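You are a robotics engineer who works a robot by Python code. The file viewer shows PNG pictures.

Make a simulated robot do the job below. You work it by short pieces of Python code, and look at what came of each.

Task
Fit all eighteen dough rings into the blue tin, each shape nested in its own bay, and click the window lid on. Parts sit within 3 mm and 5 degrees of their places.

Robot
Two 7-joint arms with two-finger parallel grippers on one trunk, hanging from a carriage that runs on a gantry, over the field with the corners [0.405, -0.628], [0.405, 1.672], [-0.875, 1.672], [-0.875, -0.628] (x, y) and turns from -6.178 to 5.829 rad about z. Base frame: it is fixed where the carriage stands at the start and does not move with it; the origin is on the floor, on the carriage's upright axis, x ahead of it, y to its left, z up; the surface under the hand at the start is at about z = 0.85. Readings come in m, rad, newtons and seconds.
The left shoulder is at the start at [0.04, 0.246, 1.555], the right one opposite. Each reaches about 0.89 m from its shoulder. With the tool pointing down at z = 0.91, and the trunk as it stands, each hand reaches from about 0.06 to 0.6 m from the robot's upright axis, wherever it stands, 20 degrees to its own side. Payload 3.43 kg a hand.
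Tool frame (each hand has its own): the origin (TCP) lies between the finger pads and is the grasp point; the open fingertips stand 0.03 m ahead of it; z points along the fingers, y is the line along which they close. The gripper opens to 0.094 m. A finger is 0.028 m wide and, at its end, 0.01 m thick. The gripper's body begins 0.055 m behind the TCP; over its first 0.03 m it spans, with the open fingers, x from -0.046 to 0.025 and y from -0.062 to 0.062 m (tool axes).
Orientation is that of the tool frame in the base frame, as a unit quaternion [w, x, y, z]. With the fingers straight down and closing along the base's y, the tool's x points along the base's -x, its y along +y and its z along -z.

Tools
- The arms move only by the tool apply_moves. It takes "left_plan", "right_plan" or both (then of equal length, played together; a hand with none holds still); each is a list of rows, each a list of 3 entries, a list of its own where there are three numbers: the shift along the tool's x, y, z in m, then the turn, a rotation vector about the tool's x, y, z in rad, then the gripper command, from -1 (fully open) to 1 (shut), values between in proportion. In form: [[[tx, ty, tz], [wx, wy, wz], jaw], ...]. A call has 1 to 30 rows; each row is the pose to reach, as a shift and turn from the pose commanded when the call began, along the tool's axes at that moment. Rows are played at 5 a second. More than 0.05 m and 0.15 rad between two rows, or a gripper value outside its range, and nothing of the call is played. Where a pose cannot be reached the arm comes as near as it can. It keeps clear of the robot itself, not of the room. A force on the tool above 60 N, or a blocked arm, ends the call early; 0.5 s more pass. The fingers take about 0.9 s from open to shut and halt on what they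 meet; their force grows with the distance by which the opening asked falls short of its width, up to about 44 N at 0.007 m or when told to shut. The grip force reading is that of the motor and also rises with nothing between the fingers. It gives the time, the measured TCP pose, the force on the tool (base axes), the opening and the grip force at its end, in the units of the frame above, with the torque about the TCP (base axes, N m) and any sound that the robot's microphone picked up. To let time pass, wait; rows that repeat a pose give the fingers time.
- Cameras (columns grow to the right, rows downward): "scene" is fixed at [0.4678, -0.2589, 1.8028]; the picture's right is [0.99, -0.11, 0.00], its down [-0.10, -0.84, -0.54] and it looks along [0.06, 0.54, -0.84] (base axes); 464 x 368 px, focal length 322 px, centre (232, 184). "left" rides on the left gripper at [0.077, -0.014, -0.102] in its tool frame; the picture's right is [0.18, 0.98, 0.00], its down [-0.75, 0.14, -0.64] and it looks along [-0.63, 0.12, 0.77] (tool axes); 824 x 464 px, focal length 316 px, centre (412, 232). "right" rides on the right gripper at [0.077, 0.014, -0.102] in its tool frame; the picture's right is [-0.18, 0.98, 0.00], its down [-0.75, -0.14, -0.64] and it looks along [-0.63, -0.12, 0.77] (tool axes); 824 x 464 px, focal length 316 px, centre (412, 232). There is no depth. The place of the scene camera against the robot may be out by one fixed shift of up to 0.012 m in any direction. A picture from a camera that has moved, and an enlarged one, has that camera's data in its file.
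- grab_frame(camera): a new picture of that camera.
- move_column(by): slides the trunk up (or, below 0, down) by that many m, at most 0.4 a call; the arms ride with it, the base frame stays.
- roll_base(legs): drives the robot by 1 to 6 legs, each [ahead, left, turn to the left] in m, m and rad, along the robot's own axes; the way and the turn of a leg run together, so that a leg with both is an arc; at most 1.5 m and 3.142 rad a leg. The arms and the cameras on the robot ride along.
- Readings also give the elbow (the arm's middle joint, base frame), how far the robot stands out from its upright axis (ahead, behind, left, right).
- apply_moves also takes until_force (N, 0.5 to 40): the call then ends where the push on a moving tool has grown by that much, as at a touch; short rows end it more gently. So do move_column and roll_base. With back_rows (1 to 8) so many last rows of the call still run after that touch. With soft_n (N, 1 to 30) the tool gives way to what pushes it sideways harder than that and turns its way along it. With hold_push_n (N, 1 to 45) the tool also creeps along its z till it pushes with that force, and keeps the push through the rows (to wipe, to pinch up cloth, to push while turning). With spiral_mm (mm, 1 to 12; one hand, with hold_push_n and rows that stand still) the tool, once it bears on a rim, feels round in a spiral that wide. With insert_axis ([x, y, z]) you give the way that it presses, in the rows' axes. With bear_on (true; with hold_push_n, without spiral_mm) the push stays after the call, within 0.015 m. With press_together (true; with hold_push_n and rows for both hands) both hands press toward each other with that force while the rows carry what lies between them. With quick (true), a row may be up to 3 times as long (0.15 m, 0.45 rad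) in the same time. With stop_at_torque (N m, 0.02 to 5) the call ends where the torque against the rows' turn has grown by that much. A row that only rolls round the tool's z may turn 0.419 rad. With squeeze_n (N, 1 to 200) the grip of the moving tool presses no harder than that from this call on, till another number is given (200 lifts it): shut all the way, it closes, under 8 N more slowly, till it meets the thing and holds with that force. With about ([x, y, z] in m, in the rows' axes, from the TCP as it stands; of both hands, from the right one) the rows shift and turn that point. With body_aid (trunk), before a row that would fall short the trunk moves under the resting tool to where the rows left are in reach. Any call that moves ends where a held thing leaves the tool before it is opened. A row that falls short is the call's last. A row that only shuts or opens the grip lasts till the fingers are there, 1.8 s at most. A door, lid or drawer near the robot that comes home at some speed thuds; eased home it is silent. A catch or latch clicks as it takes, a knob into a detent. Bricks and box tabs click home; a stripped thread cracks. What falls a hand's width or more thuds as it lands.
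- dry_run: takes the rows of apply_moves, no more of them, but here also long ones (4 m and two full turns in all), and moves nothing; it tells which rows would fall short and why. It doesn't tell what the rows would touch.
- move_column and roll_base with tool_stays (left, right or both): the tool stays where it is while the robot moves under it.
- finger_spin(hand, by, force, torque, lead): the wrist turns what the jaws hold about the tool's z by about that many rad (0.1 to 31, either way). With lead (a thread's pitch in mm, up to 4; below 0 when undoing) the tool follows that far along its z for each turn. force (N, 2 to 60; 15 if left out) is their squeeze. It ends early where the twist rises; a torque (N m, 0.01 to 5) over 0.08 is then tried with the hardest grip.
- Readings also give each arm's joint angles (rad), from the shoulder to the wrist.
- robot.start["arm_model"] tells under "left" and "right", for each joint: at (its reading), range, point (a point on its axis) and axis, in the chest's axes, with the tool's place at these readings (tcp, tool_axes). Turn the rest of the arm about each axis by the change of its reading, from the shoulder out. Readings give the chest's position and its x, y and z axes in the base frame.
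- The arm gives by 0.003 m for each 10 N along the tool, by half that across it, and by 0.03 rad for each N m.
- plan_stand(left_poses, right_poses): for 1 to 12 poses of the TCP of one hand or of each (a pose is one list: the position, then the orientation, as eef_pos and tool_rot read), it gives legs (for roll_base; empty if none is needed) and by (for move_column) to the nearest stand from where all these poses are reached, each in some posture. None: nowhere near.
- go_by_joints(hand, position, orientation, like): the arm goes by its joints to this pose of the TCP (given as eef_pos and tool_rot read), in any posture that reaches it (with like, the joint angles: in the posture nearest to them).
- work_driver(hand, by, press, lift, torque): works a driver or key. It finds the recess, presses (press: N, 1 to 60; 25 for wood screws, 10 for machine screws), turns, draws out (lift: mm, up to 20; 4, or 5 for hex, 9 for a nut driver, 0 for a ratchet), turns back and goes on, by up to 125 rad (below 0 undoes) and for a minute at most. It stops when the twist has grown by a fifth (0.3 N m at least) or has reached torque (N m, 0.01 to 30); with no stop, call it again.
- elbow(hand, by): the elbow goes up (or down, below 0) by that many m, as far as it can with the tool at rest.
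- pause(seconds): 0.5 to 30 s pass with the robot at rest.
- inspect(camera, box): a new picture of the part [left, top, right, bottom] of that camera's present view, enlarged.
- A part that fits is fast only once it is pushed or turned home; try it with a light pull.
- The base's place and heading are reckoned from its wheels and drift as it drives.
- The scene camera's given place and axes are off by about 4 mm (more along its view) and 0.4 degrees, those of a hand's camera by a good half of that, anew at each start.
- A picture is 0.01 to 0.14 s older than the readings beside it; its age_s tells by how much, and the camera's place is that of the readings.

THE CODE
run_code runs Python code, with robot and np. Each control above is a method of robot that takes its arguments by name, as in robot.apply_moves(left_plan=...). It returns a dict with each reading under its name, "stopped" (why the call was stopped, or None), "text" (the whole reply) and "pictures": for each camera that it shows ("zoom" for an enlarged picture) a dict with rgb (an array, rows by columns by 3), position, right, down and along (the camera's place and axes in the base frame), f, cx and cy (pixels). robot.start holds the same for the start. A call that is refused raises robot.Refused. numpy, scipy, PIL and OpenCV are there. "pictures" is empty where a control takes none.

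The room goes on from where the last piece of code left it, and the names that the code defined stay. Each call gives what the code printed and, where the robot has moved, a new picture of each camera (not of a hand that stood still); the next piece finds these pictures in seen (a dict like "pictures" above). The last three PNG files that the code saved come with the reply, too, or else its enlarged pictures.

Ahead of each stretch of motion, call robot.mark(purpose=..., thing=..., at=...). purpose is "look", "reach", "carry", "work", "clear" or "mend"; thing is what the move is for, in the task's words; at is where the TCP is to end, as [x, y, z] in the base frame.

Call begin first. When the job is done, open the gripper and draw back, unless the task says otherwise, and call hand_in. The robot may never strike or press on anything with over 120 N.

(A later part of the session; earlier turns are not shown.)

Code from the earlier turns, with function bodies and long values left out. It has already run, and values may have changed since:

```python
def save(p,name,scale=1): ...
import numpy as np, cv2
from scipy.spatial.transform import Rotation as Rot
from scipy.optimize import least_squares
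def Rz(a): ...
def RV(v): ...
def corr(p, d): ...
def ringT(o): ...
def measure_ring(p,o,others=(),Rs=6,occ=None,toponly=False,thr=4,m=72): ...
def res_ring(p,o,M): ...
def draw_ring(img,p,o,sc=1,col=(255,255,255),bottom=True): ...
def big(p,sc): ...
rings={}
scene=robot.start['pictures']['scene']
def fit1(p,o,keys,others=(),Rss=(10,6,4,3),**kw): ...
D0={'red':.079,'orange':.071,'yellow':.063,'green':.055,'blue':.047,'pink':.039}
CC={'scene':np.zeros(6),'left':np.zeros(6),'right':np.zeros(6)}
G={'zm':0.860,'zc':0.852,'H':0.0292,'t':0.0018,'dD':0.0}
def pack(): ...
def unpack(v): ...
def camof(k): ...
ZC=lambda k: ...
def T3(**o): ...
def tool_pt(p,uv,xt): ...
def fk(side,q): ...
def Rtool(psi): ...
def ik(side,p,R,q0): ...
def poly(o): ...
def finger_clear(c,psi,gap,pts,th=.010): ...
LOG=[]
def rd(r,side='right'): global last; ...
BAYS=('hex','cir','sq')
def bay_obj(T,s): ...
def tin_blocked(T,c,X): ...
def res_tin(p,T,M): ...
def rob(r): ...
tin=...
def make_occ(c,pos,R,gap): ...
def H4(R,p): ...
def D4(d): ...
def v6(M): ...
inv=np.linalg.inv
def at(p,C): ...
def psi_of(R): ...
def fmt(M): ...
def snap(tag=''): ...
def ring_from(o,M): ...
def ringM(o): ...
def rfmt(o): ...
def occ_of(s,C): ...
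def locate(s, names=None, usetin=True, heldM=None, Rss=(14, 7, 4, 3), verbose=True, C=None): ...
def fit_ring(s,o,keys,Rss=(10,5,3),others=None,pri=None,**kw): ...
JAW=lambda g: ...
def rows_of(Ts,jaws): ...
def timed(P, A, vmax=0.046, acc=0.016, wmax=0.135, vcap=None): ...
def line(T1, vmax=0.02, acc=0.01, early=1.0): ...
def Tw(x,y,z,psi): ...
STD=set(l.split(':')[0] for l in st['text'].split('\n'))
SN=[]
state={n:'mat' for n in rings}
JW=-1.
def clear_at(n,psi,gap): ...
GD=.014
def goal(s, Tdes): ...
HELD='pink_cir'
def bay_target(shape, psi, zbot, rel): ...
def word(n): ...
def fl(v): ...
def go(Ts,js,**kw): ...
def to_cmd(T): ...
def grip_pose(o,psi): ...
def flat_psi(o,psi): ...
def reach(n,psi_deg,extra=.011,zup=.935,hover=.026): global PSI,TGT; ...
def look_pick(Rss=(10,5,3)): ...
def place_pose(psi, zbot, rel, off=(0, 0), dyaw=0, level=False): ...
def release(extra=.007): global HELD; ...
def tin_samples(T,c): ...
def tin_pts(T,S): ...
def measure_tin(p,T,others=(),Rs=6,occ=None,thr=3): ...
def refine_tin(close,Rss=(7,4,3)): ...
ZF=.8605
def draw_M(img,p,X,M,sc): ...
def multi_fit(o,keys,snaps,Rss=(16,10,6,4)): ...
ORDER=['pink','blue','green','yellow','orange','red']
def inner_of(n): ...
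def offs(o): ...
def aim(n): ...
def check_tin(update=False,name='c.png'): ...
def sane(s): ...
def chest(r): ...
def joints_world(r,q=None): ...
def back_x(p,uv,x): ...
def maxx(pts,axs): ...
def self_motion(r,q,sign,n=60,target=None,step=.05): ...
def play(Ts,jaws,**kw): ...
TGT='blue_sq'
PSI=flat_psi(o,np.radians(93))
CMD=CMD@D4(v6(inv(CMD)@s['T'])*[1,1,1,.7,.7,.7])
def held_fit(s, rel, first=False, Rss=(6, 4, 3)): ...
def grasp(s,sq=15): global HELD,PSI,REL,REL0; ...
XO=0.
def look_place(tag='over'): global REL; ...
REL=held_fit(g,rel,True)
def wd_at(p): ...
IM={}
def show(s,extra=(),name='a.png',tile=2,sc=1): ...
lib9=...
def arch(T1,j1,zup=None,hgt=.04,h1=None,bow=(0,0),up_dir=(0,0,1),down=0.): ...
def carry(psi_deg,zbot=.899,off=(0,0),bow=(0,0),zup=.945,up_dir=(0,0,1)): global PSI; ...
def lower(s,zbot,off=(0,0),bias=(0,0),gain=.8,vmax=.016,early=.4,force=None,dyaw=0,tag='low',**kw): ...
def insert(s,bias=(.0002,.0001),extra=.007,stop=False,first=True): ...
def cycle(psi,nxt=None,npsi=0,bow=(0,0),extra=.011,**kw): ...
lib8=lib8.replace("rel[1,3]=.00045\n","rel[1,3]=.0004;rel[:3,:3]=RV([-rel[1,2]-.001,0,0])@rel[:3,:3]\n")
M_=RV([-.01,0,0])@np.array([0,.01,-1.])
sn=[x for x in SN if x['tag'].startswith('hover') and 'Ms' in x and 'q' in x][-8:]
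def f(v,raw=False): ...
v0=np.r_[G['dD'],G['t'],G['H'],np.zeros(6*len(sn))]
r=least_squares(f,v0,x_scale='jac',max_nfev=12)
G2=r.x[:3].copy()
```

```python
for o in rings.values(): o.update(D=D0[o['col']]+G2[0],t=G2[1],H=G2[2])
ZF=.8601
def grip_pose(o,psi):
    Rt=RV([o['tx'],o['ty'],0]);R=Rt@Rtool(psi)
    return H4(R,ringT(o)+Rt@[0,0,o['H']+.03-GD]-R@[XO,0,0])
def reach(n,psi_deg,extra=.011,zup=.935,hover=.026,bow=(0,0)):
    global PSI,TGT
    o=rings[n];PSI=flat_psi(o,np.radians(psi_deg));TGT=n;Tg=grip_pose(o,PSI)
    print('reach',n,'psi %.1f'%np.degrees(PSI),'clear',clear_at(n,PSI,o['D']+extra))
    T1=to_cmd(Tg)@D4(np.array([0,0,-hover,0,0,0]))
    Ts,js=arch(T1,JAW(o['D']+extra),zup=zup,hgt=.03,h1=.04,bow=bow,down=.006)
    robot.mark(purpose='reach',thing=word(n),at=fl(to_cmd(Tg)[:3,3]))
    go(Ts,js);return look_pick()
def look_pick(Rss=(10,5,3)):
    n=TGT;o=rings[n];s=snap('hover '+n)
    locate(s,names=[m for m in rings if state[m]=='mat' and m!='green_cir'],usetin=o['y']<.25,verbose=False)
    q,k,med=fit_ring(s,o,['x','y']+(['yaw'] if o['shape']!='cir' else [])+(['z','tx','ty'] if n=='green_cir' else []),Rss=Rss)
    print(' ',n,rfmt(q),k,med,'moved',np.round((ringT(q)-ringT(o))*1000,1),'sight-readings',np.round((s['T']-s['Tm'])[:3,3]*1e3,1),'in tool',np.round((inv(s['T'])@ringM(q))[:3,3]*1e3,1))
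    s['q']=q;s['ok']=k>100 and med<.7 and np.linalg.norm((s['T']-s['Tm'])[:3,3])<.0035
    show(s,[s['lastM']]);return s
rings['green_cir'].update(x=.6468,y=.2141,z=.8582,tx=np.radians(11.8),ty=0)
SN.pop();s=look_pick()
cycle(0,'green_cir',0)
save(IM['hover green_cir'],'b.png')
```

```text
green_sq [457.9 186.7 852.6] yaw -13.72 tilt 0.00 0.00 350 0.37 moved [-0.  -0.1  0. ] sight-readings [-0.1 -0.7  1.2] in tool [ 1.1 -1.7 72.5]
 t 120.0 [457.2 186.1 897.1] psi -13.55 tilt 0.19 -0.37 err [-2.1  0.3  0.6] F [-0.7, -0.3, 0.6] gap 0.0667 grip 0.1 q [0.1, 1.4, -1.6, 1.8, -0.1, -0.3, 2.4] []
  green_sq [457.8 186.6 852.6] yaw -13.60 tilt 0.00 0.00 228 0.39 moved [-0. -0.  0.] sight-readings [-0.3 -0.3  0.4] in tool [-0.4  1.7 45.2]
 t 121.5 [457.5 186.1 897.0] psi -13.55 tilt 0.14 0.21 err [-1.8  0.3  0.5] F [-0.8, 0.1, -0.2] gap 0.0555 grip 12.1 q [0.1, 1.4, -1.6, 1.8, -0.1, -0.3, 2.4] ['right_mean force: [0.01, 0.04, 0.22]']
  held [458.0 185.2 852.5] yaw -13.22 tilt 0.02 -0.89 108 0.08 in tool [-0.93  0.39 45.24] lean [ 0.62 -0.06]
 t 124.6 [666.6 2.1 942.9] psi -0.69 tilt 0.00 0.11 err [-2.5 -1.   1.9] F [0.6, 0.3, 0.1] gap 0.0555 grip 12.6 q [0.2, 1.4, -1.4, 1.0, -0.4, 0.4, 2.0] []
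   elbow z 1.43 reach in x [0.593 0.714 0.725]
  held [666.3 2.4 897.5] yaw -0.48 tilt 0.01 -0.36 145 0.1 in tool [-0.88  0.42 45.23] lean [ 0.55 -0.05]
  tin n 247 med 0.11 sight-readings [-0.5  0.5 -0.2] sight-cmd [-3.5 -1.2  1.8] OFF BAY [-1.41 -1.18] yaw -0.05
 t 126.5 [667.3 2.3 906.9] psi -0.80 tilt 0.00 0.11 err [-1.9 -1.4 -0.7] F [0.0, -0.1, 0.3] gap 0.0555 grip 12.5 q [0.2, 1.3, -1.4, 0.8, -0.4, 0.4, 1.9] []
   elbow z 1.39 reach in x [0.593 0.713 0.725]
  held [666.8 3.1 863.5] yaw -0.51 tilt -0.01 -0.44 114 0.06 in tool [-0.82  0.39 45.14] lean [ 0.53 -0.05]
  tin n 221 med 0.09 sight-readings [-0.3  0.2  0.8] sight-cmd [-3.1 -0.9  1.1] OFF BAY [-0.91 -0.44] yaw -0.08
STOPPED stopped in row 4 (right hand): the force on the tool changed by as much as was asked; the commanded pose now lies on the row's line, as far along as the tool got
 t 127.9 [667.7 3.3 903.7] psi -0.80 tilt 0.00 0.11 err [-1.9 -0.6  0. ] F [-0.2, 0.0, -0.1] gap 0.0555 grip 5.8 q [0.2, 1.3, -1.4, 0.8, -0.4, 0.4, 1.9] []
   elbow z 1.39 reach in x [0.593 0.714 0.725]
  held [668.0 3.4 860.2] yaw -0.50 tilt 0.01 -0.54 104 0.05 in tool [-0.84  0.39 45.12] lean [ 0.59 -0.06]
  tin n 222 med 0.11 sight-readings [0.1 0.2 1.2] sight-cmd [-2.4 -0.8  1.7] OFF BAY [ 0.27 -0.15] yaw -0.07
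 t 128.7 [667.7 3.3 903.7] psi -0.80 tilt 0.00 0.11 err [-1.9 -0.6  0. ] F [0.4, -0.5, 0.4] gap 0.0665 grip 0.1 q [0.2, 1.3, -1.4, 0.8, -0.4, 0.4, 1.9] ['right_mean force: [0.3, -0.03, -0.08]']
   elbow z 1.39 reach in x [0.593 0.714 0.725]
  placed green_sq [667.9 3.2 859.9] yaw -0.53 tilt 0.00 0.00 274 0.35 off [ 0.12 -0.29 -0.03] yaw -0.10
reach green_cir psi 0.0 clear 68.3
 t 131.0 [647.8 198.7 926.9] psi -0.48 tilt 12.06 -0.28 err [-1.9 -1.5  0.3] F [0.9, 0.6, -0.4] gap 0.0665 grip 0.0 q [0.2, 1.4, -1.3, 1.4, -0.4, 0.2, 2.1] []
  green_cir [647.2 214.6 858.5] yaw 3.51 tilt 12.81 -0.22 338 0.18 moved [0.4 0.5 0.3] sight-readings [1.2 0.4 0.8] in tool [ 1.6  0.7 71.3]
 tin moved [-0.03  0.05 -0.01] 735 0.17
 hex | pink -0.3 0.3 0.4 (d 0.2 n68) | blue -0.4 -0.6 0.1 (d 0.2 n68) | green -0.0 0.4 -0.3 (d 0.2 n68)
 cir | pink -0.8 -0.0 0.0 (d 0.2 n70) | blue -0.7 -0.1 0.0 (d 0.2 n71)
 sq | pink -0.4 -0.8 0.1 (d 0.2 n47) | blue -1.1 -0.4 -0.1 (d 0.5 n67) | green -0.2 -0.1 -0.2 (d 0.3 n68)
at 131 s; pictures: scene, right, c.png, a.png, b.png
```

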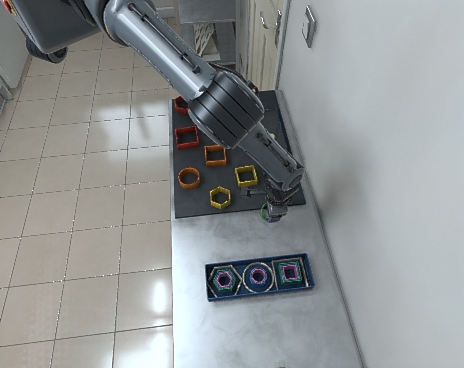

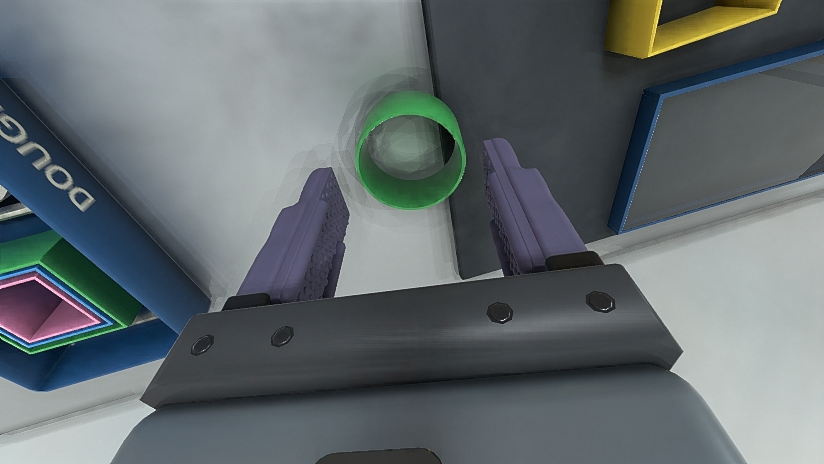

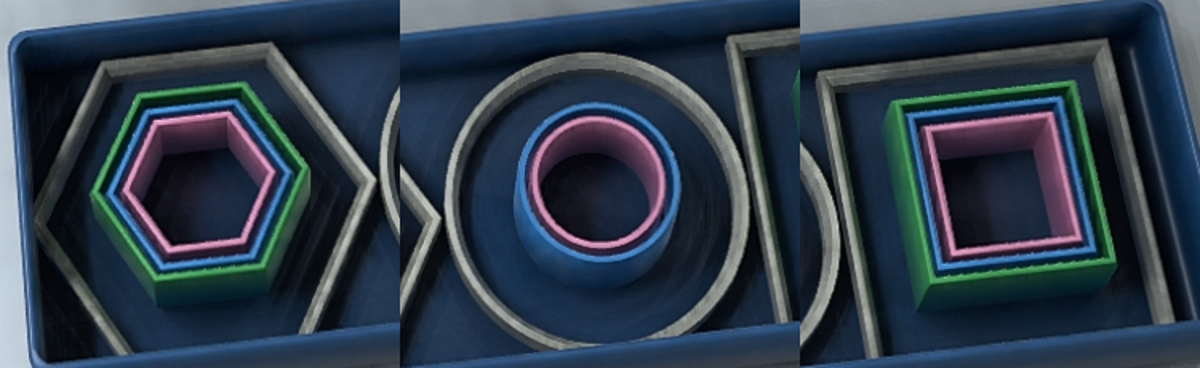

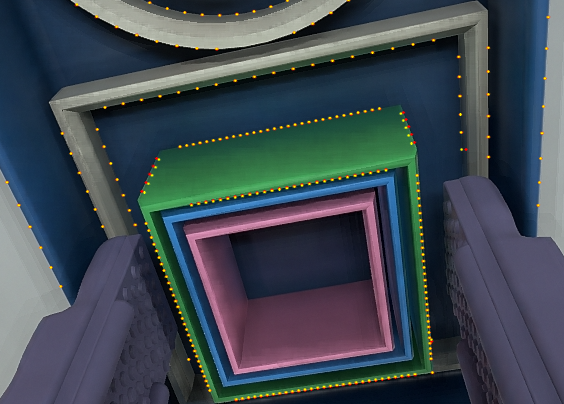

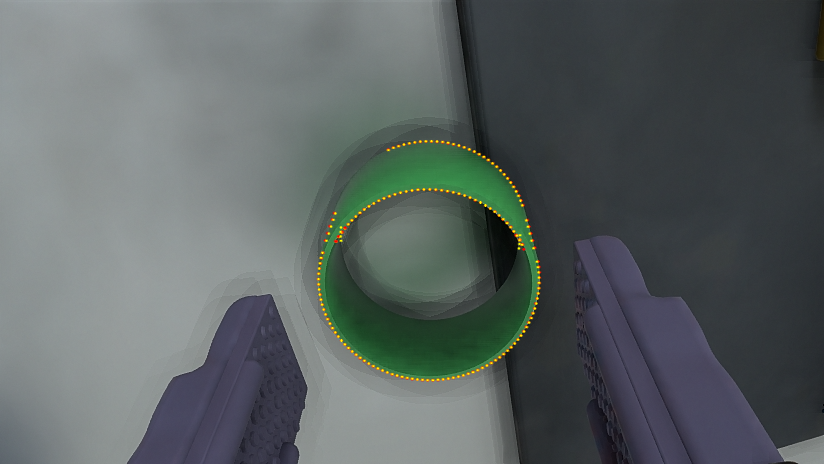

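```python
cycle(0,'yellow_sq',4)
```

```text
t 132.5 [645.8 204.4 902.3] psi 0.19 tilt 12.52 -0.32 err [-2.3 -1.2  1.5] F [0.4, 0.3, 0.0] gap 0.0665 grip 0.1 q [0.2, 1.4, -1.3, 1.4, -0.4, 0.2, 2.1] []
  green_cir [647.0 214.3 858.6] yaw 3.51 tilt 12.92 -0.33 295 0.25 moved [-0.2 -0.3  0.1] sight-readings [0.1 0.3 0.4] in tool [-0.6 -0.4 45.4]
 t 134.0 [645.3 205.5 901.9] psi 0.06 tilt 12.86 -0.45 err [-2.8 -0.1  1.1] F [1.4, 0.2, -1.0] gap 0.0559 grip 12.8 q [0.2, 1.4, -1.3, 1.4, -0.4, 0.2, 2.1] ['right_mean force: [0.1, 0.1, 0.11]']
  held [646.9 215.0 859.1] yaw 3.53 tilt 12.74 -0.18 143 0.14 in tool [-0.49  0.46 45.08] lean [-0.12 -0.16]
 t 136.6 [573.4 4.6 939.7] psi -0.46 tilt -0.00 -0.34 err [-3.3 -0.1  0. ] F [0.0, -0.1, 0.0] gap 0.0559 grip 13.4 q [-0.0, 1.6, -1.5, 1.3, -0.1, 0.2, 2.1] []
  held [574.3 4.7 894.9] yaw 2.93 tilt 0.09 -0.12 163 0.23 in tool [-0.43  0.43 44.95] lean [-0.18 -0.15]
  tin n 220 med 0.08 sight-readings [ 0.4 -0.2  0.1] sight-cmd [-3.1 -0.3  0.2] OFF BAY [-0.63  0.49] yaw 0.00
 t 138.3 [574.4 3.9 909.2] psi -0.46 tilt 0.11 -0.23 err [-2.3 -0.3  0.3] F [-0.8, 0.4, -1.1] gap 0.0559 grip 12.8 q [-0.0, 1.5, -1.5, 1.2, -0.1, 0.3, 2.1] []
  held [574.8 4.6 864.5] yaw 2.91 tilt 0.17 -0.15 147 0.24 in tool [-0.4   0.44 44.89] lean [-0.14 -0.15]
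  tin n 184 med 0.06 sight-readings [-0.5 -0.2 -0.1] sight-cmd [-2.5 -0.   0.5] OFF BAY [-0.09  0.33] yaw 0.00
STOPPED stopped in row 4 (right hand): the force on the tool changed by as much as was asked; the commanded pose now lies on the row's line, as far along as the tool got
 t 139.8 [575.3 1.7 904.2] psi -0.46 tilt -0.00 -0.23 err [-1.4 -2.2 -0. ] F [-1.1, 0.5, -0.7] gap 0.0563 grip 5.7 q [-0.0, 1.4, -1.5, 1.2, -0.1, 0.3, 2.1] []
  held [575.3 2.9 860.4] yaw 2.90 tilt 0.08 -0.30 142 0.22 in tool [-0.45  0.45 44.88] lean [-0.04 -0.15]
  tin n 186 med 0.06 sight-readings [0.2 0.8 0.3] sight-cmd [-2.1 -1.4  1.1] OFF BAY [ 0.38 -1.32] yaw 0.00
 t 140.7 [575.3 1.7 904.1] psi -0.46 tilt -0.00 -0.23 err [-1.4 -2.2 -0.1] F [-0.1, -0.3, -1.2] gap 0.0667 grip 0.1 q [-0.0, 1.4, -1.5, 1.2, -0.1, 0.3, 2.1] ['right_mean force: [-0.07, 0.03, 0.05]']
  placed green_cir [575.3 2.9 860.2] yaw 2.90 tilt 0.00 0.00 262 0.41 off [ 0.33 -1.37  0.24] yaw 0.00
reach yellow_sq psi 3.9 clear 50.4
 t 143.5 [590.4 352.5 935.0] psi 3.90 tilt 0.36 -0.45 err [-1.7 -2.3  2.5] F [-0.8, 0.2, 0.6] gap 0.0743 grip 0.1 q [0.3, 1.3, -1.1, 1.8, -0.8, -0.5, 2.3] []
  yellow_sq [590.1 354.2 862.5] yaw 3.75 tilt 0.00 0.00 478 0.17 moved [-0.  0.  0.] sight-readings [ 1.  -0.1  0.3] in tool [ 1.2  0.6 73.3]
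 tin moved [-0.03  0.04 -0.01] 731 0.18
 hex | pink -0.3 0.3 0.3 (d 0.0 n68) | blue -0.4 -0.5 0.1 (d 0.0 n68) | green -0.0 0.4 -0.3 (d 0.0 n68)
 cir | pink -0.8 0.0 0.0 (d 0.0 n70) | blue -0.3 -0.4 0.0 (d 0.4 n71) | green 0.2 -1.2 0.0 (d 0.2 n71)
 sq | pink -0.4 -0.7 0.1 (d 0.0 n65) | blue -1.1 -0.4 -0.1 (d 0.0 n67) | green -0.2 -0.1 -0.2 (d 0.0 n68)
at 143 s; pictures: scene, right, c.png, a.png
```

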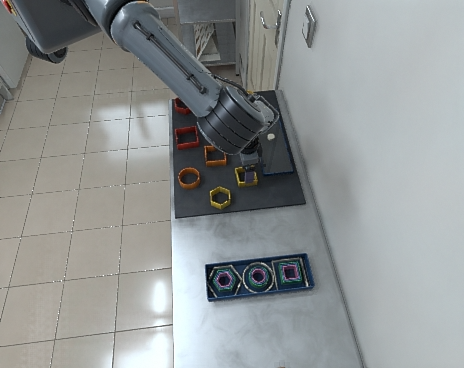

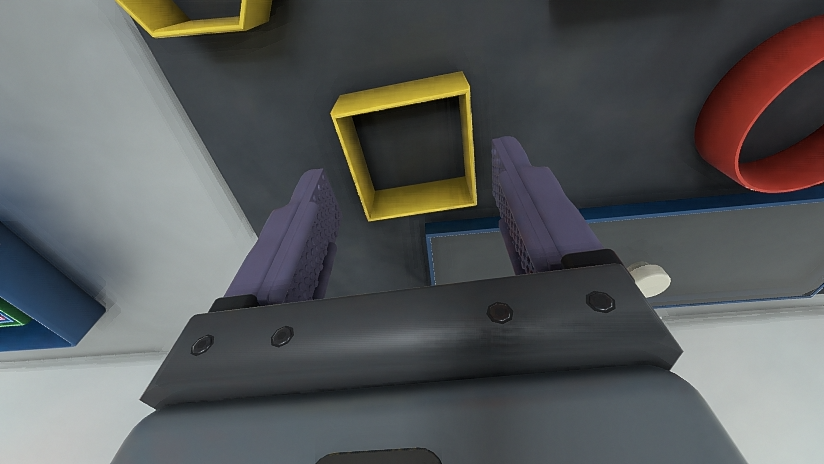

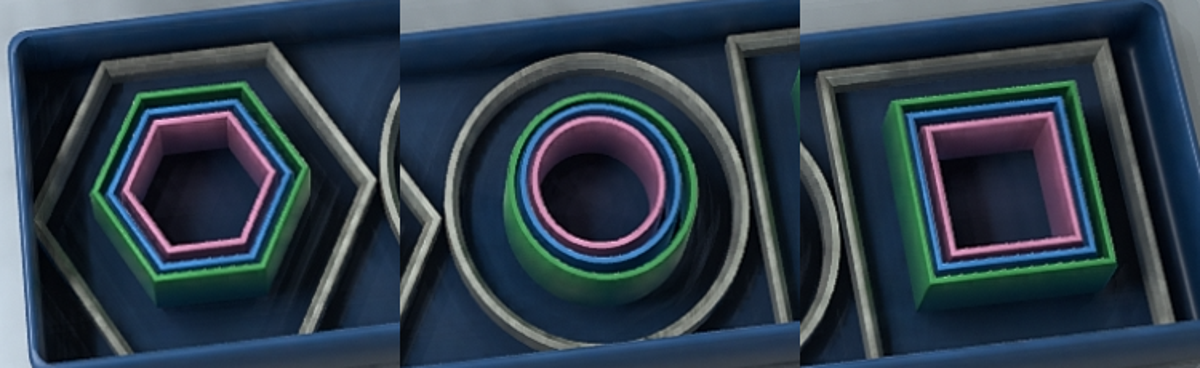

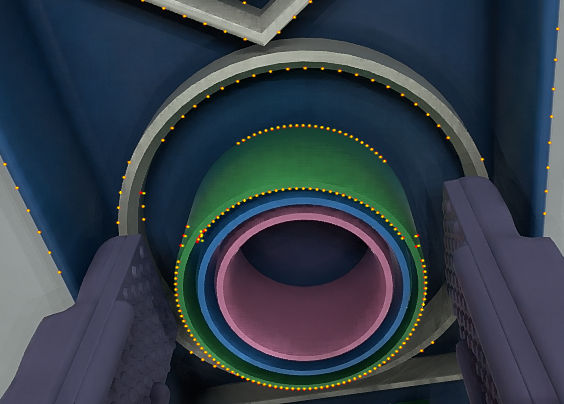

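```python
def insert(s,bias=(.0003,0),extra=.007,stop=False,first=True):
    off,dy=aim(HELD);sane(s);top=ZF+rings[HELD]['H']
    if first and np.hypot(*(s['off']+bias-off))>.0011:
        s=lower(s,top+.002,off,bias,vmax=.004,early=.6,dyaw=dy,tag='entry');sane(s);bias=(0,0)
        assert np.hypot(*(s['off']-off))<.0015
    s=lower(s,ZF+.004,off,bias,gain=.7,vmax=.005,early=.1,force=3,dyaw=dy);sane(s)
    assert not s['stopped'] and np.hypot(*(s['off']-off))<.0017
    s=lower(s,ZF-.0004,off*.4,gain=.6,vmax=.0015,early=.5,force=9,dyaw=dy*.6,tag='down',squeeze_n=5);sane(s)
    assert np.hypot(*s['off'])<.0016 and s['q']['z']<ZF+.0008
    return s if stop else release(extra)
cycle(0,'yellow_hex',27,extra=.0045)
```

```text
t 145.0 [589.5 354.8 906.1] psi 3.44 tilt -0.00 0.11 err [-1.6 -0.7  1.9] F [0.2, -0.8, 0.2] gap 0.0743 grip 0.0 q [0.3, 1.2, -1.1, 1.7, -0.8, -0.5, 2.3] []
  yellow_sq [590.1 354.2 862.5] yaw 3.66 tilt 0.00 0.00 414 0.27 moved [-0.  0.  0.] sight-readings [0.5 0.1 0.4] in tool [-0.2 -0.4 44.2]
 t 146.4 [589.9 353.7 905.4] psi 3.44 tilt -0.00 0.11 err [-1.2 -1.8  1.2] F [0.7, -0.4, -0.3] gap 0.0634 grip 11.1 q [0.3, 1.2, -1.1, 1.7, -0.8, -0.5, 2.3] ['right_mean force: [-0.16, -0.13, 0.18]']
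  held [590.3 355.0 861.8] yaw 3.41 tilt -0.05 -0.12 165 0.11 in tool [-0.41  0.33 44.94] lean [ 0.26 -0.04]
 t 149.5 [667.6 2.9 941.4] psi -0.46 tilt 0.11 -0.12 err [-2.9 -1.   2. ] F [0.1, 0.9, -0.9] gap 0.0634 grip 12.0 q [0.1, 1.4, -1.2, 1.0, -0.4, 0.4, 1.9] []
   elbow z 1.43 reach in x [0.589 0.714 0.724]
  held [666.9 3.0 896.4] yaw -0.54 tilt 0.17 -0.46 165 0.1 in tool [-0.41  0.33 45.08] lean [ 0.29 -0.04]
  tin n 244 med 0.06 sight-readings [-0.8 -0.  -0.7] sight-cmd [-4.1 -1.4  2.1] OFF BAY [-0.85 -0.56] yaw -0.11
 t 151.2 [669.1 2.9 909.8] psi -0.46 tilt 0.11 -0.12 err [-1.4 -1.3  2.7] F [0.1, 0.1, -0.5] gap 0.0634 grip 11.8 q [0.1, 1.3, -1.2, 0.8, -0.5, 0.4, 1.8] []
   elbow z 1.39 reach in x [0.588 0.715 0.724]
  held [668.5 3.6 864.2] yaw -0.51 tilt 0.24 -0.54 98 0.09 in tool [-0.34  0.37 44.8 ] lean [ 0.38 -0.04]
  tin n 201 med 0.08 sight-readings [-1.3  0.4 -0.5] sight-cmd [-2.5 -1.1  1.9] OFF BAY [0.75 0.1 ] yaw -0.08
 t 152.3 [668.4 2.5 904.2] psi -0.46 tilt 0.11 -0.12 err [-1.6 -1.6  1.6] F [-0.2, 0.1, 0.8] gap 0.0637 grip 5.7 q [0.1, 1.3, -1.2, 0.8, -0.5, 0.4, 1.8] []
   elbow z 1.38 reach in x [0.588 0.714 0.723]
  held [667.7 3.1 860.5] yaw -0.55 tilt 0.13 -0.45 117 0.14 in tool [-0.35  0.3  44.82] lean [ 0.35 -0.03]
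  tin n 208 med 0.10 sight-readings [-0.6  0.1  0.6] sight-cmd [-2.8 -1.4  2.7] OFF BAY [-0.02 -0.49] yaw -0.12
 t 153.0 [667.2 2.2 904.8] psi -0.46 tilt 0.11 -0.12 err [-2.8 -1.9  2.2] F [0.1, -0.5, -0.2] gap 0.0674 grip 0.0 q [0.2, 1.3, -1.3, 0.8, -0.4, 0.4, 1.9] ['right_mean force: [0.33, 0.38, 0.81]']
   elbow z 1.39 reach in x [0.593 0.714 0.725]
  placed yellow_sq [667.9 2.9 860.0] yaw -0.54 tilt 0.00 0.00 174 0.26 off [ 0.17 -0.67  0.05] yaw -0.11
reach yellow_hex psi 27.5 clear 49.4
 t 155.9 [492.2 280.2 932.1] psi 27.18 tilt 0.19 -0.31 err [-1.8 -0.6  1.1] F [0.5, -0.8, 0.1] gap 0.0744 grip 0.0 q [0.0, 1.4, -1.3, 2.0, -0.4, -0.5, 1.8] []
  yellow_hex [492.0 279.7 862.5] yaw -2.66 tilt 0.00 0.00 470 0.23 moved [-0. -0.  0.] sight-readings [ 0.4  0.5 -0.1] in tool [ 1.4 -1.  70.2]
 tin moved [-0.03  0.03 -0.02] 709 0.17
 hex | pink -0.3 0.3 0.4 (d 0.0 n68) | blue -0.4 -0.6 0.1 (d 0.0 n68) | green -0.0 0.4 -0.3 (d 0.0 n68)
 cir | pink -0.8 0.0 0.0 (d 0.0 n70) | blue -0.4 -0.4 0.0 (d 0.0 n71) | green 0.2 -1.2 0.0 (d 0.0 n71)
 sq | pink -0.4 -0.7 0.1 (d 0.0 n65) | blue -1.1 -0.4 -0.1 (d 0.0 n67) | green -0.2 -0.1 -0.1 (d 0.0 n68) | yellow 0.1 -0.4 -0.1 (d 0.3 n69)
at 156 s; pictures: scene, right, c.png, a.png
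```

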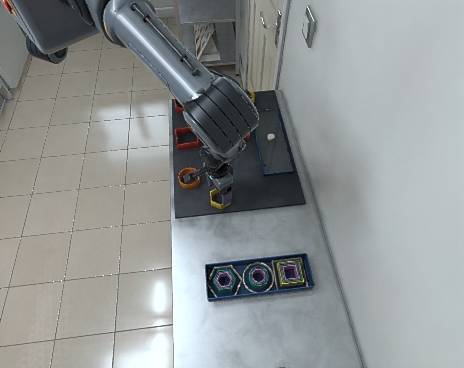

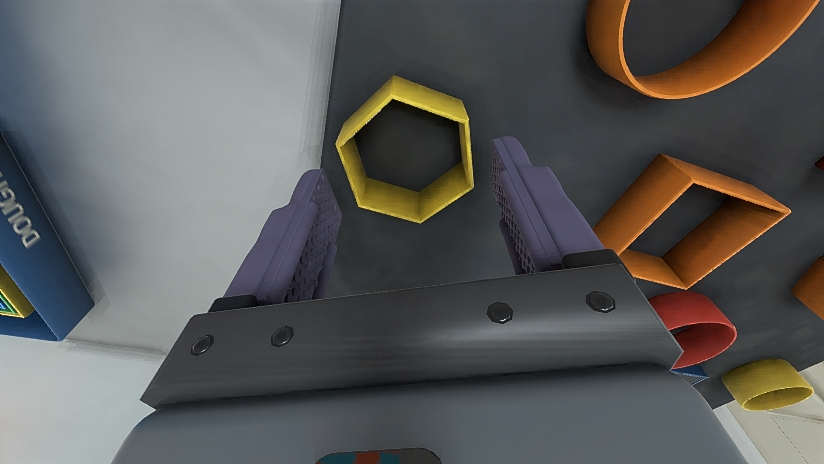

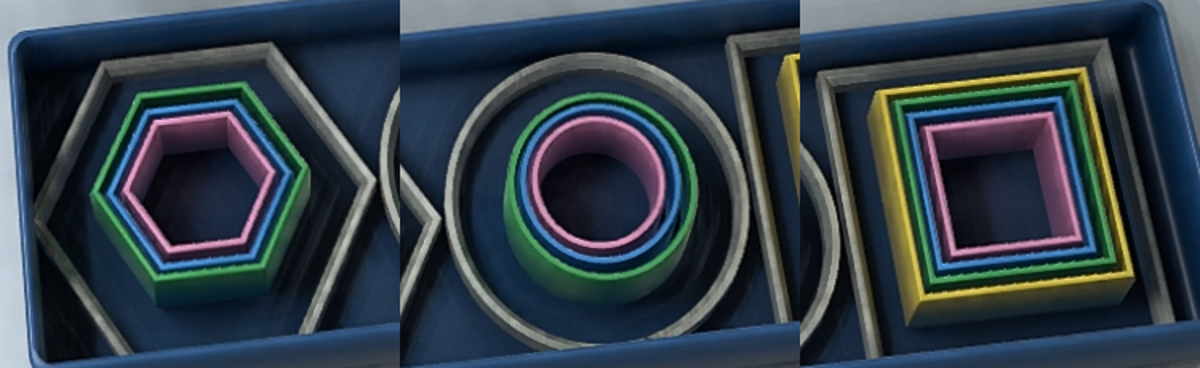

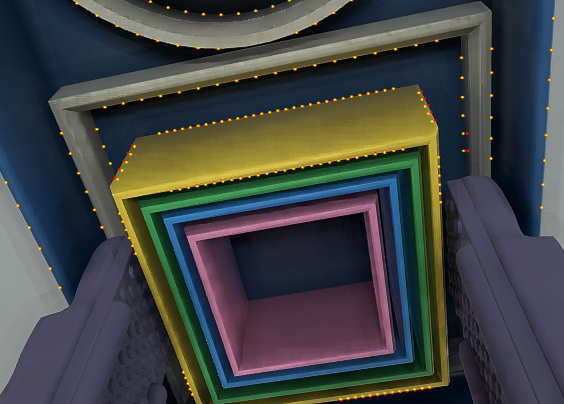

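```python
pc=corr(scene,CC['scene'])
print('door handle',back_x(pc,(276.5,26),.82),back_x(pc,(263,13),.76))
for sg in(-1,1):
    sm=self_motion(LOG[-1],[0.9,0.5,-1.4,1.0,-1.2,-0.4,2.0],sg,n=7,step=.25,target=grip_pose(rings['yellow_cir'],np.radians(30)))
    print([(round(P[3,2],2),float(maxx(P,A_).max()),round(P[4,1],2),round(mg.min(),2)) for q,P,A_,mg in sm])
cycle(0,extra=.0045)
```

```text
door handle [0.82   1.0435 0.9915] [0.76   1.0632 1.0425]
[(np.float64(1.31), 0.738, np.float64(0.72), np.float64(0.4)), (np.float64(1.29), 0.743, np.float64(0.71), np.float64(0.38)), (np.float64(1.28), 0.743, np.float64(0.7), np.float64(0.39)), (np.float64(1.27), 0.741, np.float64(0.69), np.float64(0.41)), (np.float64(1.26), 0.734, np.float64(0.68), np.float64(0.45)), (np.float64(1.24), 0.724, np.float64(0.68), np.float64(0.51)), (np.float64(1.23), 0.712, np.float64(0.67), np.float64(0.49))]
[(np.float64(1.31), 0.738, np.float64(0.72), np.float64(0.4)), (np.float64(1.32), 0.731, np.float64(0.73), np.float64(0.42)), (np.float64(1.33), 0.721, np.float64(0.73), np.float64(0.46)), (np.float64(1.34), 0.709, np.float64(0.74), np.float64(0.52)), (np.float64(1.35), 0.698, np.float64(0.74), np.float64(0.47)), (np.float64(1.37), 0.69, np.float64(0.74), np.float64(0.31)), (np.float64(1.38), 0.692, np.float64(0.74), np.float64(0.15))]
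 t 157.3 [492.4 279.2 908.2] psi 27.54 tilt -0.20 -0.17 err [-1.  -0.3  2.4] F [0.8, -0.4, 0.9] gap 0.0744 grip 0.0 q [0.0, 1.4, -1.3, 1.9, -0.4, -0.5, 1.8] []
  yellow_hex [492.0 279.7 862.5] yaw -2.65 tilt 0.00 0.00 417 0.27 moved [ 0. -0.  0.] sight-readings [0.4 1.3 0.8] in tool [ 0.2 -0.2 45.8]
 t 158.7 [492.4 279.2 908.1] psi 27.54 tilt -0.20 -0.17 err [-1.  -0.3  2.3] F [0.1, -0.5, 0.1] gap 0.0632 grip 13.0 q [0.0, 1.4, -1.3, 1.9, -0.4, -0.5, 1.8] ['right_mean force: [-0.19, -0.21, 0.02]']
  held [491.7 280.2 862.7] yaw -2.38 tilt -0.06 -0.06 180 0.17 in tool [ 0.15  0.45 45.67] lean [-0.08 -0.23]
 t 161.6 [476.9 5.1 939.7] psi -0.80 tilt -0.23 -0.34 err [-2.  -0.4 -0.4] F [0.7, 0.4, -0.5] gap 0.0632 grip 13.0 q [-0.2, 1.6, -1.6, 1.5, 0.2, 0.1, 2.2] []
  held [476.3 6.0 894.5] yaw -30.85 tilt 0.06 -0.45 178 0.19 in tool [ 0.06  0.46 45.79] lean [ 0.04 -0.24]
  tin n 176 med 0.11 sight-readings [-0.9  0.6  0.3] sight-cmd [-2.8  0.2  0.1] OFF BAY [0.17 1.02] yaw -0.42
 t 163.5 [475.7 5.3 910.6] psi -0.80 tilt -0.23 -0.34 err [-2.7  0.4  0.8] F [0.4, -0.7, 0.5] gap 0.0632 grip 13.2 q [-0.2, 1.5, -1.6, 1.4, 0.2, 0.1, 2.2] []
  held [476.1 5.1 864.5] yaw -30.80 tilt -0.01 -0.24 123 0.11 in tool [ 0.23  0.43 45.61] lean [-0.07 -0.22]
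  tin n 122 med 0.07 sight-readings [ 0.5 -0.5  0.1] sight-cmd [-2.3  0.   0.4] OFF BAY [-0.05  0.16] yaw -0.37
 t 164.6 [476.7 4.7 905.6] psi -0.80 tilt -0.35 -0.34 err [-1.7 -0.1  0.6] F [0.1, -0.7, 2.3] gap 0.0636 grip 5.8 q [-0.2, 1.5, -1.6, 1.4, 0.2, 0.1, 2.2] []
  held [476.7 4.4 860.4] yaw -30.83 tilt -0.12 -0.19 132 0.12 in tool [ 0.24  0.41 45.59] lean [-0.17 -0.21]
  tin n 120 med 0.07 sight-readings [ 0.  -0.1 -0. ] sight-cmd [-1.7 -0.6  1. ] OFF BAY [ 0.58 -0.62] yaw -0.40
 t 165.8 [476.8 5.0 905.2] psi -0.80 tilt -0.23 -0.34 err [-1.6  0.2  0.2] F [-0.4, -0.4, -0.3] gap 0.0672 grip 0.0 q [-0.2, 1.5, -1.6, 1.4, 0.2, 0.1, 2.2] ['right_mean force: [-0.11, 0.42, 0.42]']
  placed yellow_hex [476.6 4.5 860.5] yaw -30.82 tilt 0.00 0.00 206 0.18 off [ 0.48 -0.51  0.57] yaw -0.39
at 166 s; pictures: scene, right, a.png
```

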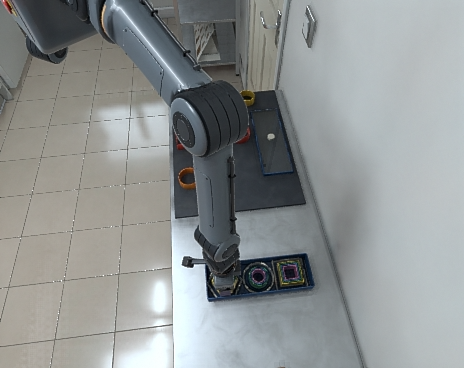

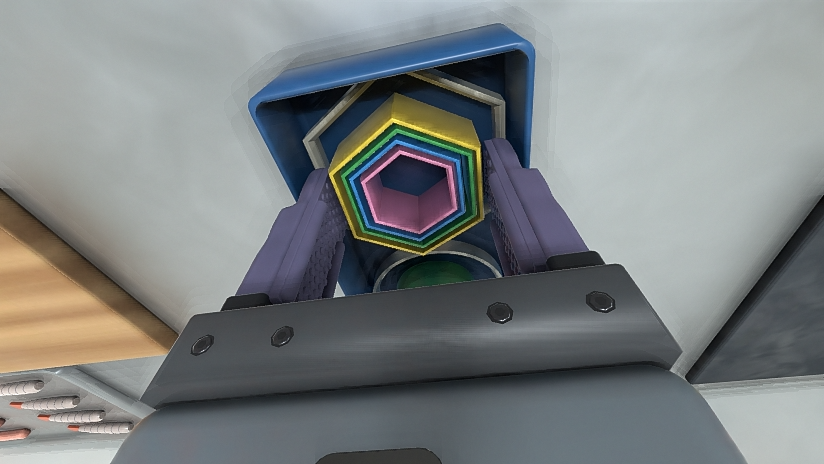

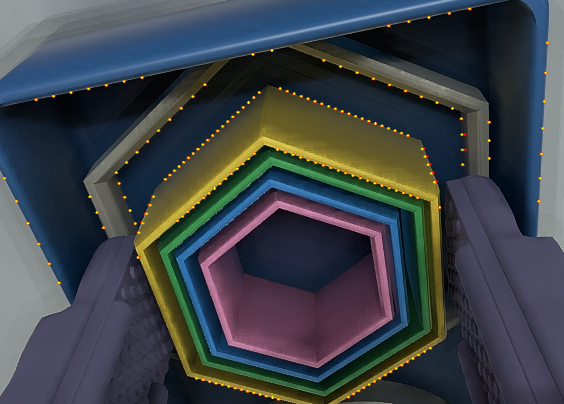

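```python
s=reach('yellow_cir',30);check_tin(update=True)
```

```text
reach yellow_cir psi 30.0 clear 23.3
 t 170.5 [649.4 737.9 935.7] psi 29.66 tilt 0.31 -0.27 err [-0.2 -1.3  3.5] F [0.2, -0.3, 0.3] gap 0.0744 grip 0.1 q [0.9, 0.2, -1.2, 0.8, -1.2, -0.6, 2.0] []
   elbow z 1.30 reach in x [0.644 0.747 0.709]
  yellow_cir [647.5 738.9 862.5] yaw -1.18 tilt 0.00 0.00 470 0.21 moved [-0.  0.  0.] sight-readings [ 1.4 -0.8  0.4] in tool [ 2.6  3.2 73.7]
 tin moved [-0.03  0.02 -0.01] 692 0.15
 hex | pink -0.3 0.3 0.4 (d 0.0 n68) | blue -0.4 -0.6 0.1 (d 0.0 n68) | green -0.0 0.4 -0.3 (d 0.0 n68) | yellow 0.5 -0.2 -0.3 (d 0.3 n70)
 cir | pink -0.8 0.0 0.0 (d 0.0 n70) | blue -0.3 -0.4 0.0 (d 0.0 n71) | green 0.2 -1.2 0.0 (d 0.0 n71)
 sq | pink -0.4 -0.8 0.1 (d 0.0 n65) | blue -1.1 -0.4 -0.1 (d 0.0 n67) | green -0.2 -0.1 -0.1 (d 0.0 n68) | yellow 0.1 -0.5 -0.1 (d 0.0 n69)
at 170 s; pictures: scene, right, a.png, c.png
```

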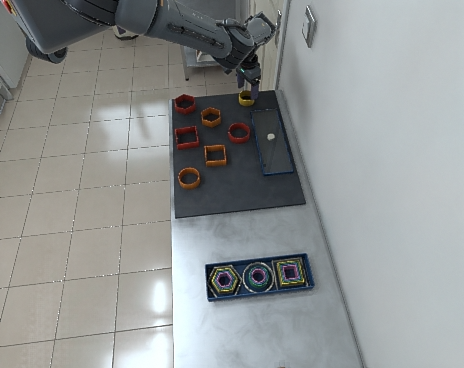

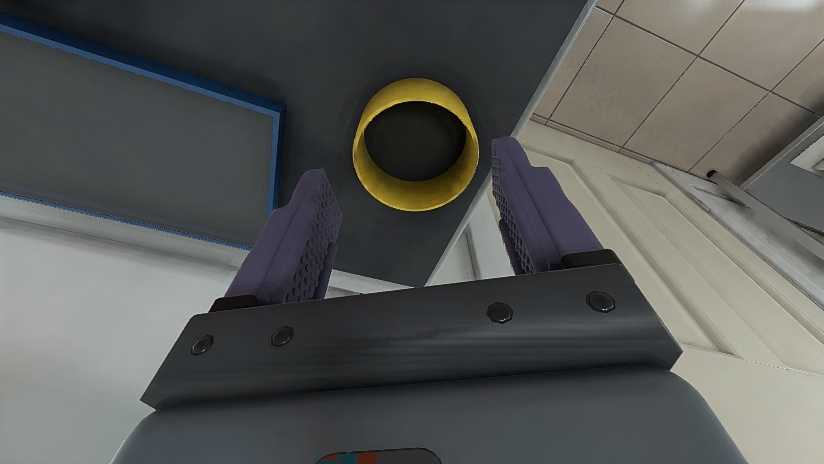

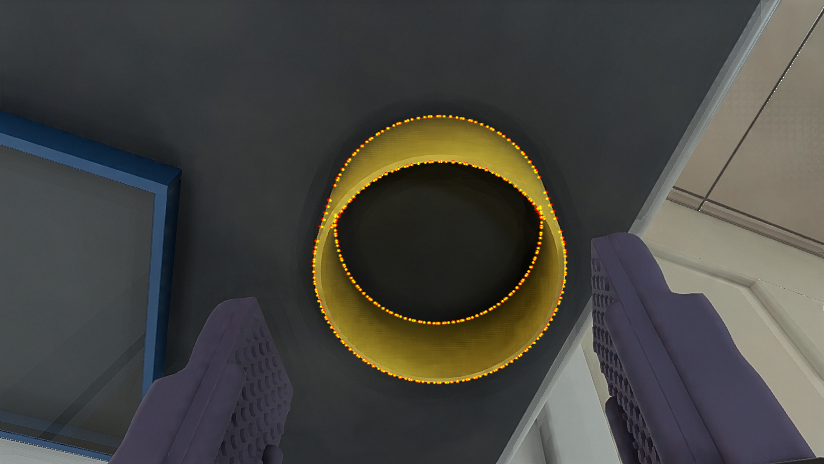

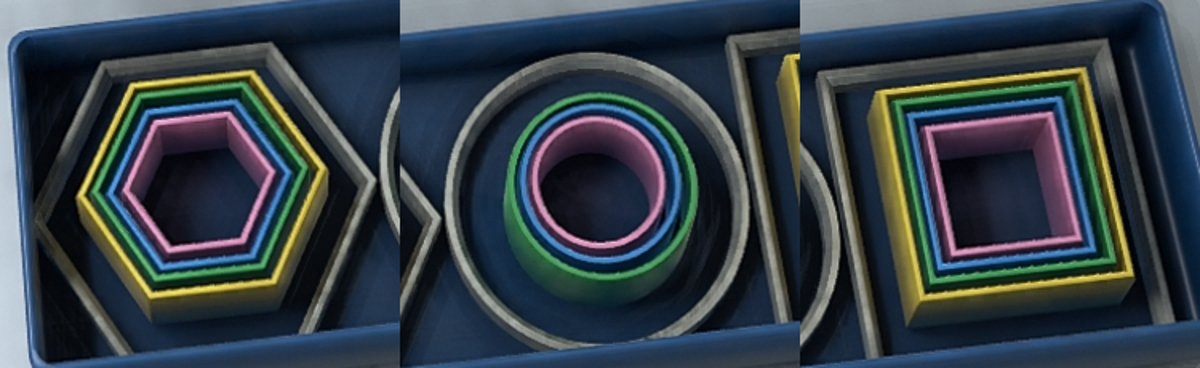

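```python
cycle(0,'orange_sq',89,extra=.0045,bow=(-.03,0))
```

```text
t 172.0 [646.7 738.7 907.1] psi 30.13 tilt -0.16 -0.28 err [ 0.8 -2.2  3.6] F [-0.3, 0.3, -0.6] gap 0.0744 grip 0.0 q [0.9, 0.2, -1.3, 0.7, -1.1, -0.5, 1.9] []
   elbow z 1.30 reach in x [0.63  0.739 0.705]
  yellow_cir [647.5 739.0 862.5] yaw -1.18 tilt 0.00 0.00 426 0.29 moved [-0.  0.  0.] sight-readings [0.8 0.6 0.6] in tool [ 0.  -1.  45.3]
 t 173.2 [646.6 738.6 906.9] psi 30.13 tilt -0.16 -0.28 err [ 0.7 -2.3  3.4] F [0.3, 0.1, 0.2] gap 0.0642 grip 12.5 q [0.9, 0.2, -1.3, 0.7, -1.1, -0.5, 1.9] ['right_mean force: [-0.01, -0.05, 0.0]']
   elbow z 1.30 reach in x [0.631 0.739 0.705]
  held [646.8 740.3 862.8] yaw -1.18 tilt -0.04 0.02 201 0.24 in tool [ 0.    0.51 44.95] lean [-0.11 -0.28]
 t 178.0 [574.5 3.1 940.6] psi -0.23 tilt -0.23 -0.46 err [-3.  -0.4  0.7] F [0.0, 0.2, 0.4] gap 0.0642 grip 12.4 q [-0.1, 1.6, -1.4, 1.3, -0.1, 0.2, 2.1] []
  held [574.9 3.7 895.7] yaw -31.65 tilt 0.14 -0.35 190 0.24 in tool [ 0.01  0.51 45.04] lean [-0.06 -0.29]
  tin n 200 med 0.07 sight-readings [-0.3  0.4 -0.3] sight-cmd [-3.  -0.3  0.9] OFF BAY [-0.04 -0.58] yaw 0.00
 t 179.9 [574.7 3.3 907.9] psi -0.23 tilt -0.23 -0.46 err [-2.5 -0.1 -0.3] F [0.7, -0.2, 0.6] gap 0.0642 grip 12.6 q [-0.1, 1.5, -1.4, 1.2, -0.1, 0.2, 2.1] []
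  held [575.0 3.4 864.3] yaw -31.68 tilt -0.00 -0.46 154 0.19 in tool [ 0.04  0.51 44.99] lean [-0.06 -0.27]
  tin n 182 med 0.06 sight-readings [-0.1 -0.4  0.5] sight-cmd [-2.6 -0.3  1. ] OFF BAY [ 0.06 -0.8 ] yaw 0.00
 t 180.9 [575.4 3.8 905.9] psi -0.23 tilt -0.23 -0.46 err [-1.8  0.   2.2] F [0.0, -0.5, 0.2] gap 0.0644 grip 5.4 q [-0.1, 1.4, -1.4, 1.2, -0.1, 0.3, 2.1] []
  held [574.8 3.6 860.5] yaw -31.66 tilt 0.15 -0.11 152 0.22 in tool [ 0.1   0.51 45.01] lean [-0.3  -0.28]
  tin n 179 med 0.10 sight-readings [-0.6 -0.7 -0.6] sight-cmd [-2.6 -0.6  1.9] OFF BAY [-0.08 -0.66] yaw 0.00
 t 181.6 [575.7 2.9 904.0] psi -0.23 tilt -0.23 -0.34 err [-1.5 -0.9  0.3] F [-0.3, 0.8, 0.1] gap 0.0674 grip 0.1 q [-0.1, 1.4, -1.4, 1.2, -0.1, 0.3, 2.1] ['right_mean force: [0.08, 0.28, 1.18]']
  placed yellow_cir [574.9 3.5 860.5] yaw -31.67 tilt 0.00 0.00 246 0.31 off [-0.   -0.69  0.55] yaw 0.00
reach orange_sq psi 89.1 clear 46.3
 t 185.3 [493.5 456.6 933.0] psi 89.03 tilt 0.40 -0.41 err [-0.3 -1.8  1.4] F [0.2, -0.3, 0.8] gap 0.0824 grip 0.1 q [0.3, 1.0, -1.2, 1.9, -0.9, -0.8, 1.1] []
  orange_sq [492.4 457.7 862.5] yaw -0.92 tilt 0.00 0.00 483 0.14 moved [0. 0. 0.] sight-readings [0.3 2.2 0.5] in tool [ 1.7  0.7 71.7]
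 tin moved [-0.03  0.02 -0.01] 663 0.14
 hex | pink -0.3 0.3 0.4 (d 0.0 n68) | blue -0.4 -0.5 0.1 (d 0.0 n68) | green -0.0 0.4 -0.3 (d 0.0 n68) | yellow 0.5 -0.2 -0.3 (d 0.0 n70)
 cir | pink -0.8 0.0 0.0 (d 0.0 n70) | blue -0.3 -0.4 0.0 (d 0.0 n71) | green 0.2 -1.2 0.0 (d 0.0 n71) | yellow 0.0 -0.6 0.0 (d 0.1 n72)
 sq | pink -0.4 -0.8 0.1 (d 0.0 n65) | blue -1.1 -0.4 -0.1 (d 0.0 n67) | green -0.2 -0.1 -0.1 (d 0.0 n68) | yellow 0.1 -0.5 -0.1 (d 0.0 n69)
at 185 s; pictures: scene, right, c.png, a.png
```

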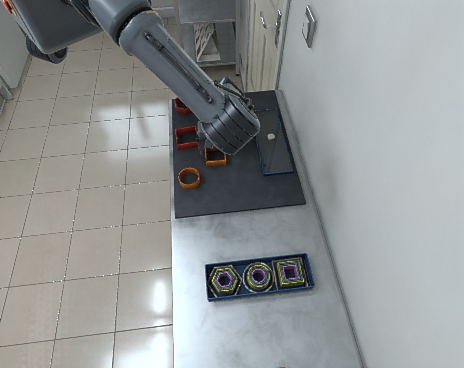

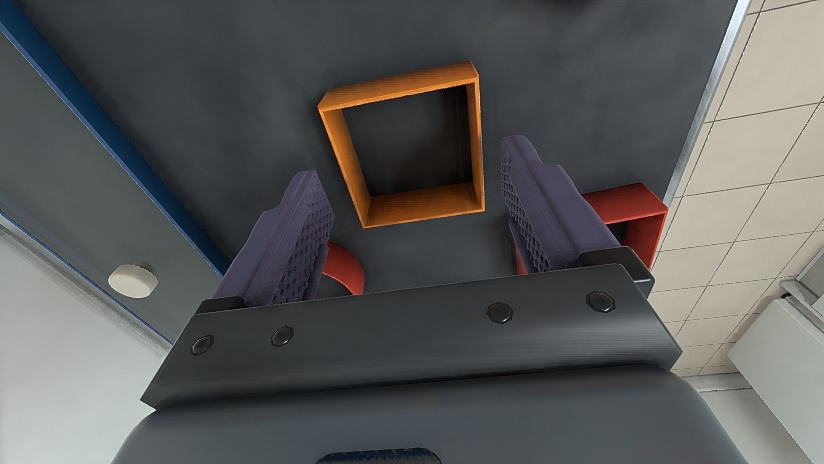

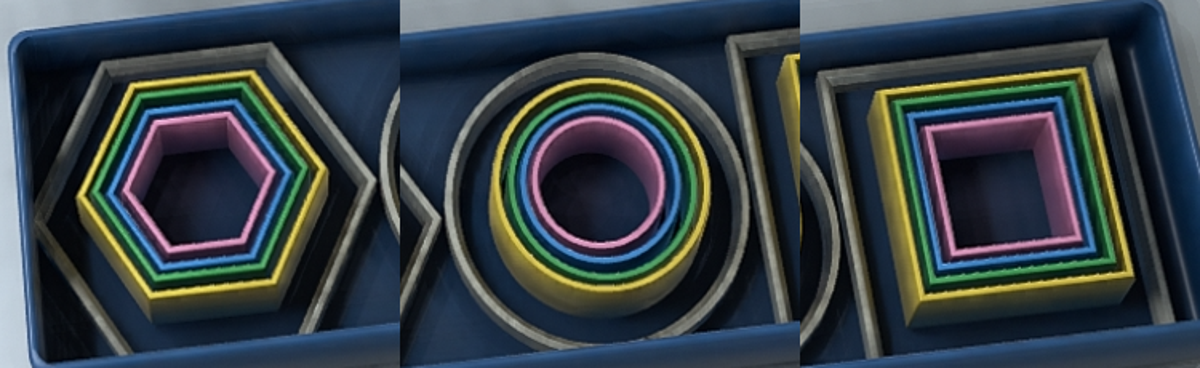

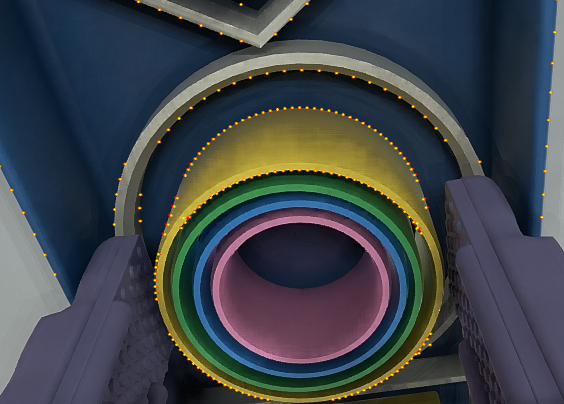

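```python
lib4b=open('lib4.py').read();i=lib4b.index('def locate');j=lib4b.index('def fit_ring')
src=lib4b[i:j].replace("M=measure_ring(pc,o,oth,Rs,occ=occ)","M=measure_ring(pc,o,oth,Rs,occ=occ) if state[n]=='mat' else (measure_ring(pc,o,oth,Rs,occ=lambda X:occ(X)|tin_blocked(tin,C[:3,3],X),toponly=True,m=48) if Rs<=4 else None)")
exec(src)
def outer_placed():
    out=[]
    for sh in BAYS:
        ns=[c+'_'+sh for c in ORDER if state[c+'_'+sh]=='tin']
        out+=ns[-2:]
    return out
def look_place(tag='over'):
    global REL
    s=snap(tag+' '+HELD);locate(s,heldM=REL,names=[n for n in outer_placed() if rings[n]['shape']!=rings[HELD]['shape']],verbose=False);REL=held_fit(s,REL);s['off'],dy=offs(s['q'])
    ra=np.concatenate([res_tin(at(p,s['C']),tin,M) for p,n,M in s['Ms'] if n=='tin'])
    print('  tin n',len(ra),'of',sum(len(M['S']) for _,_,M in s['Ms']),'med %.2f'%np.median(abs(ra)),'sight-readings',np.round((s['T']-s['Tm'])[:3,3]*1e3,1),'OFF BAY',np.round(s['off']*1000,2),'yaw %.2f'%np.degrees(dy),'finger room',finger_room(s['T'],s['gap']))
    show(s,[s['lastM']]);return s
def finger_room(T,gap):
    c=T[:3,3]+T[:3,2]*.022;psi=psi_of(T[:3,:3]);a,b=tin['L']/2-tin['tw'],tin['W']/2-tin['tw']
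    u=np.linspace(-1,1,600)[:,None];W=np.vstack([np.c_[u*a,u*0+b],np.c_[u*a,u*0-b],np.c_[u*0+a,u*b],np.c_[u*0-a,u*b]])@Rz(tin['yaw'])[:2,:2].T+[tin['x'],tin['y']]
    P=np.vstack([poly(rings[n]) for n in outer_placed() if HELD is None or rings[n]['shape']!=rings[HELD]['shape']])
    return round(finger_clear(c[:2],psi,gap,W)*1e3,1),round(finger_clear(c[:2],psi,gap,P)*1e3,1)
s=grasp(SN[-1]);s=carry(90,zbot=.8955,off=aim(HELD)[0])
ex=[s['lastM']]
for n in('yellow_sq',):
    q,k,med=fit_ring(s,rings[n],['x','y'],Rss=(4,3),others=[s['q']],toponly=True);print(n,offs(q)[0]*1e3,offs(rings[n])[0]*1e3,k,med);ex.append(s['lastM'])
show(s,ex)
```

```text
t 186.7 [492.0 456.0 906.2] psi 88.87 tilt -0.16 0.16 err [-1.3 -1.   1.4] F [0.3, -0.2, 0.1] gap 0.0824 grip 0.0 q [0.3, 1.0, -1.3, 1.9, -0.9, -0.7, 1.1] []
  orange_sq [492.4 457.7 862.5] yaw -0.94 tilt 0.00 0.00 404 0.22 moved [0. 0. 0.] sight-readings [0.3 1.8 0.8] in tool [-0.6 -0.5 45. ]
 t 188.3 [492.0 456.0 906.2] psi 88.79 tilt -0.24 0.25 err [-1.3 -1.   1.4] F [0.3, -0.3, 0.0] gap 0.0711 grip 12.8 q [0.3, 1.0, -1.3, 1.9, -0.9, -0.7, 1.1] ['right_mean force: [-0.02, 0.12, -0.07]']
  held [491.7 457.8 862.5] yaw -1.27 tilt 0.07 0.02 170 0.13 in tool [-0.73  0.23 45.07] lean [0.16 0.28]
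 t 192.1 [668.0 2.0 942.2] psi 89.35 tilt -0.08 -0.08 err [-3.  -1.2  2.9] F [-0.7, 0.5, 0.4] gap 0.0711 grip 12.8 q [0.1, 1.4, -1.3, 1.0, -0.4, 0.4, 0.4] []
   elbow z 1.43 reach in x [0.591 0.715 0.726]
  held [666.6 4.5 895.9] yaw -0.92 tilt 0.12 -0.47 168 0.26 in tool [-0.81  0.2  45.41] lean [0.21 0.29]
  tin n 158 of 313 med 0.21 sight-readings [-1.   2.4 -0.6] OFF BAY [-1.14  1.01] yaw -0.49 finger room (np.float64(11.1), np.float64(14.6))
yellow_sq [-0.1672 -0.3283] [ 0.0643 -0.4651] 159 0.22
at 192 s; pictures: scene, right, a.png
```

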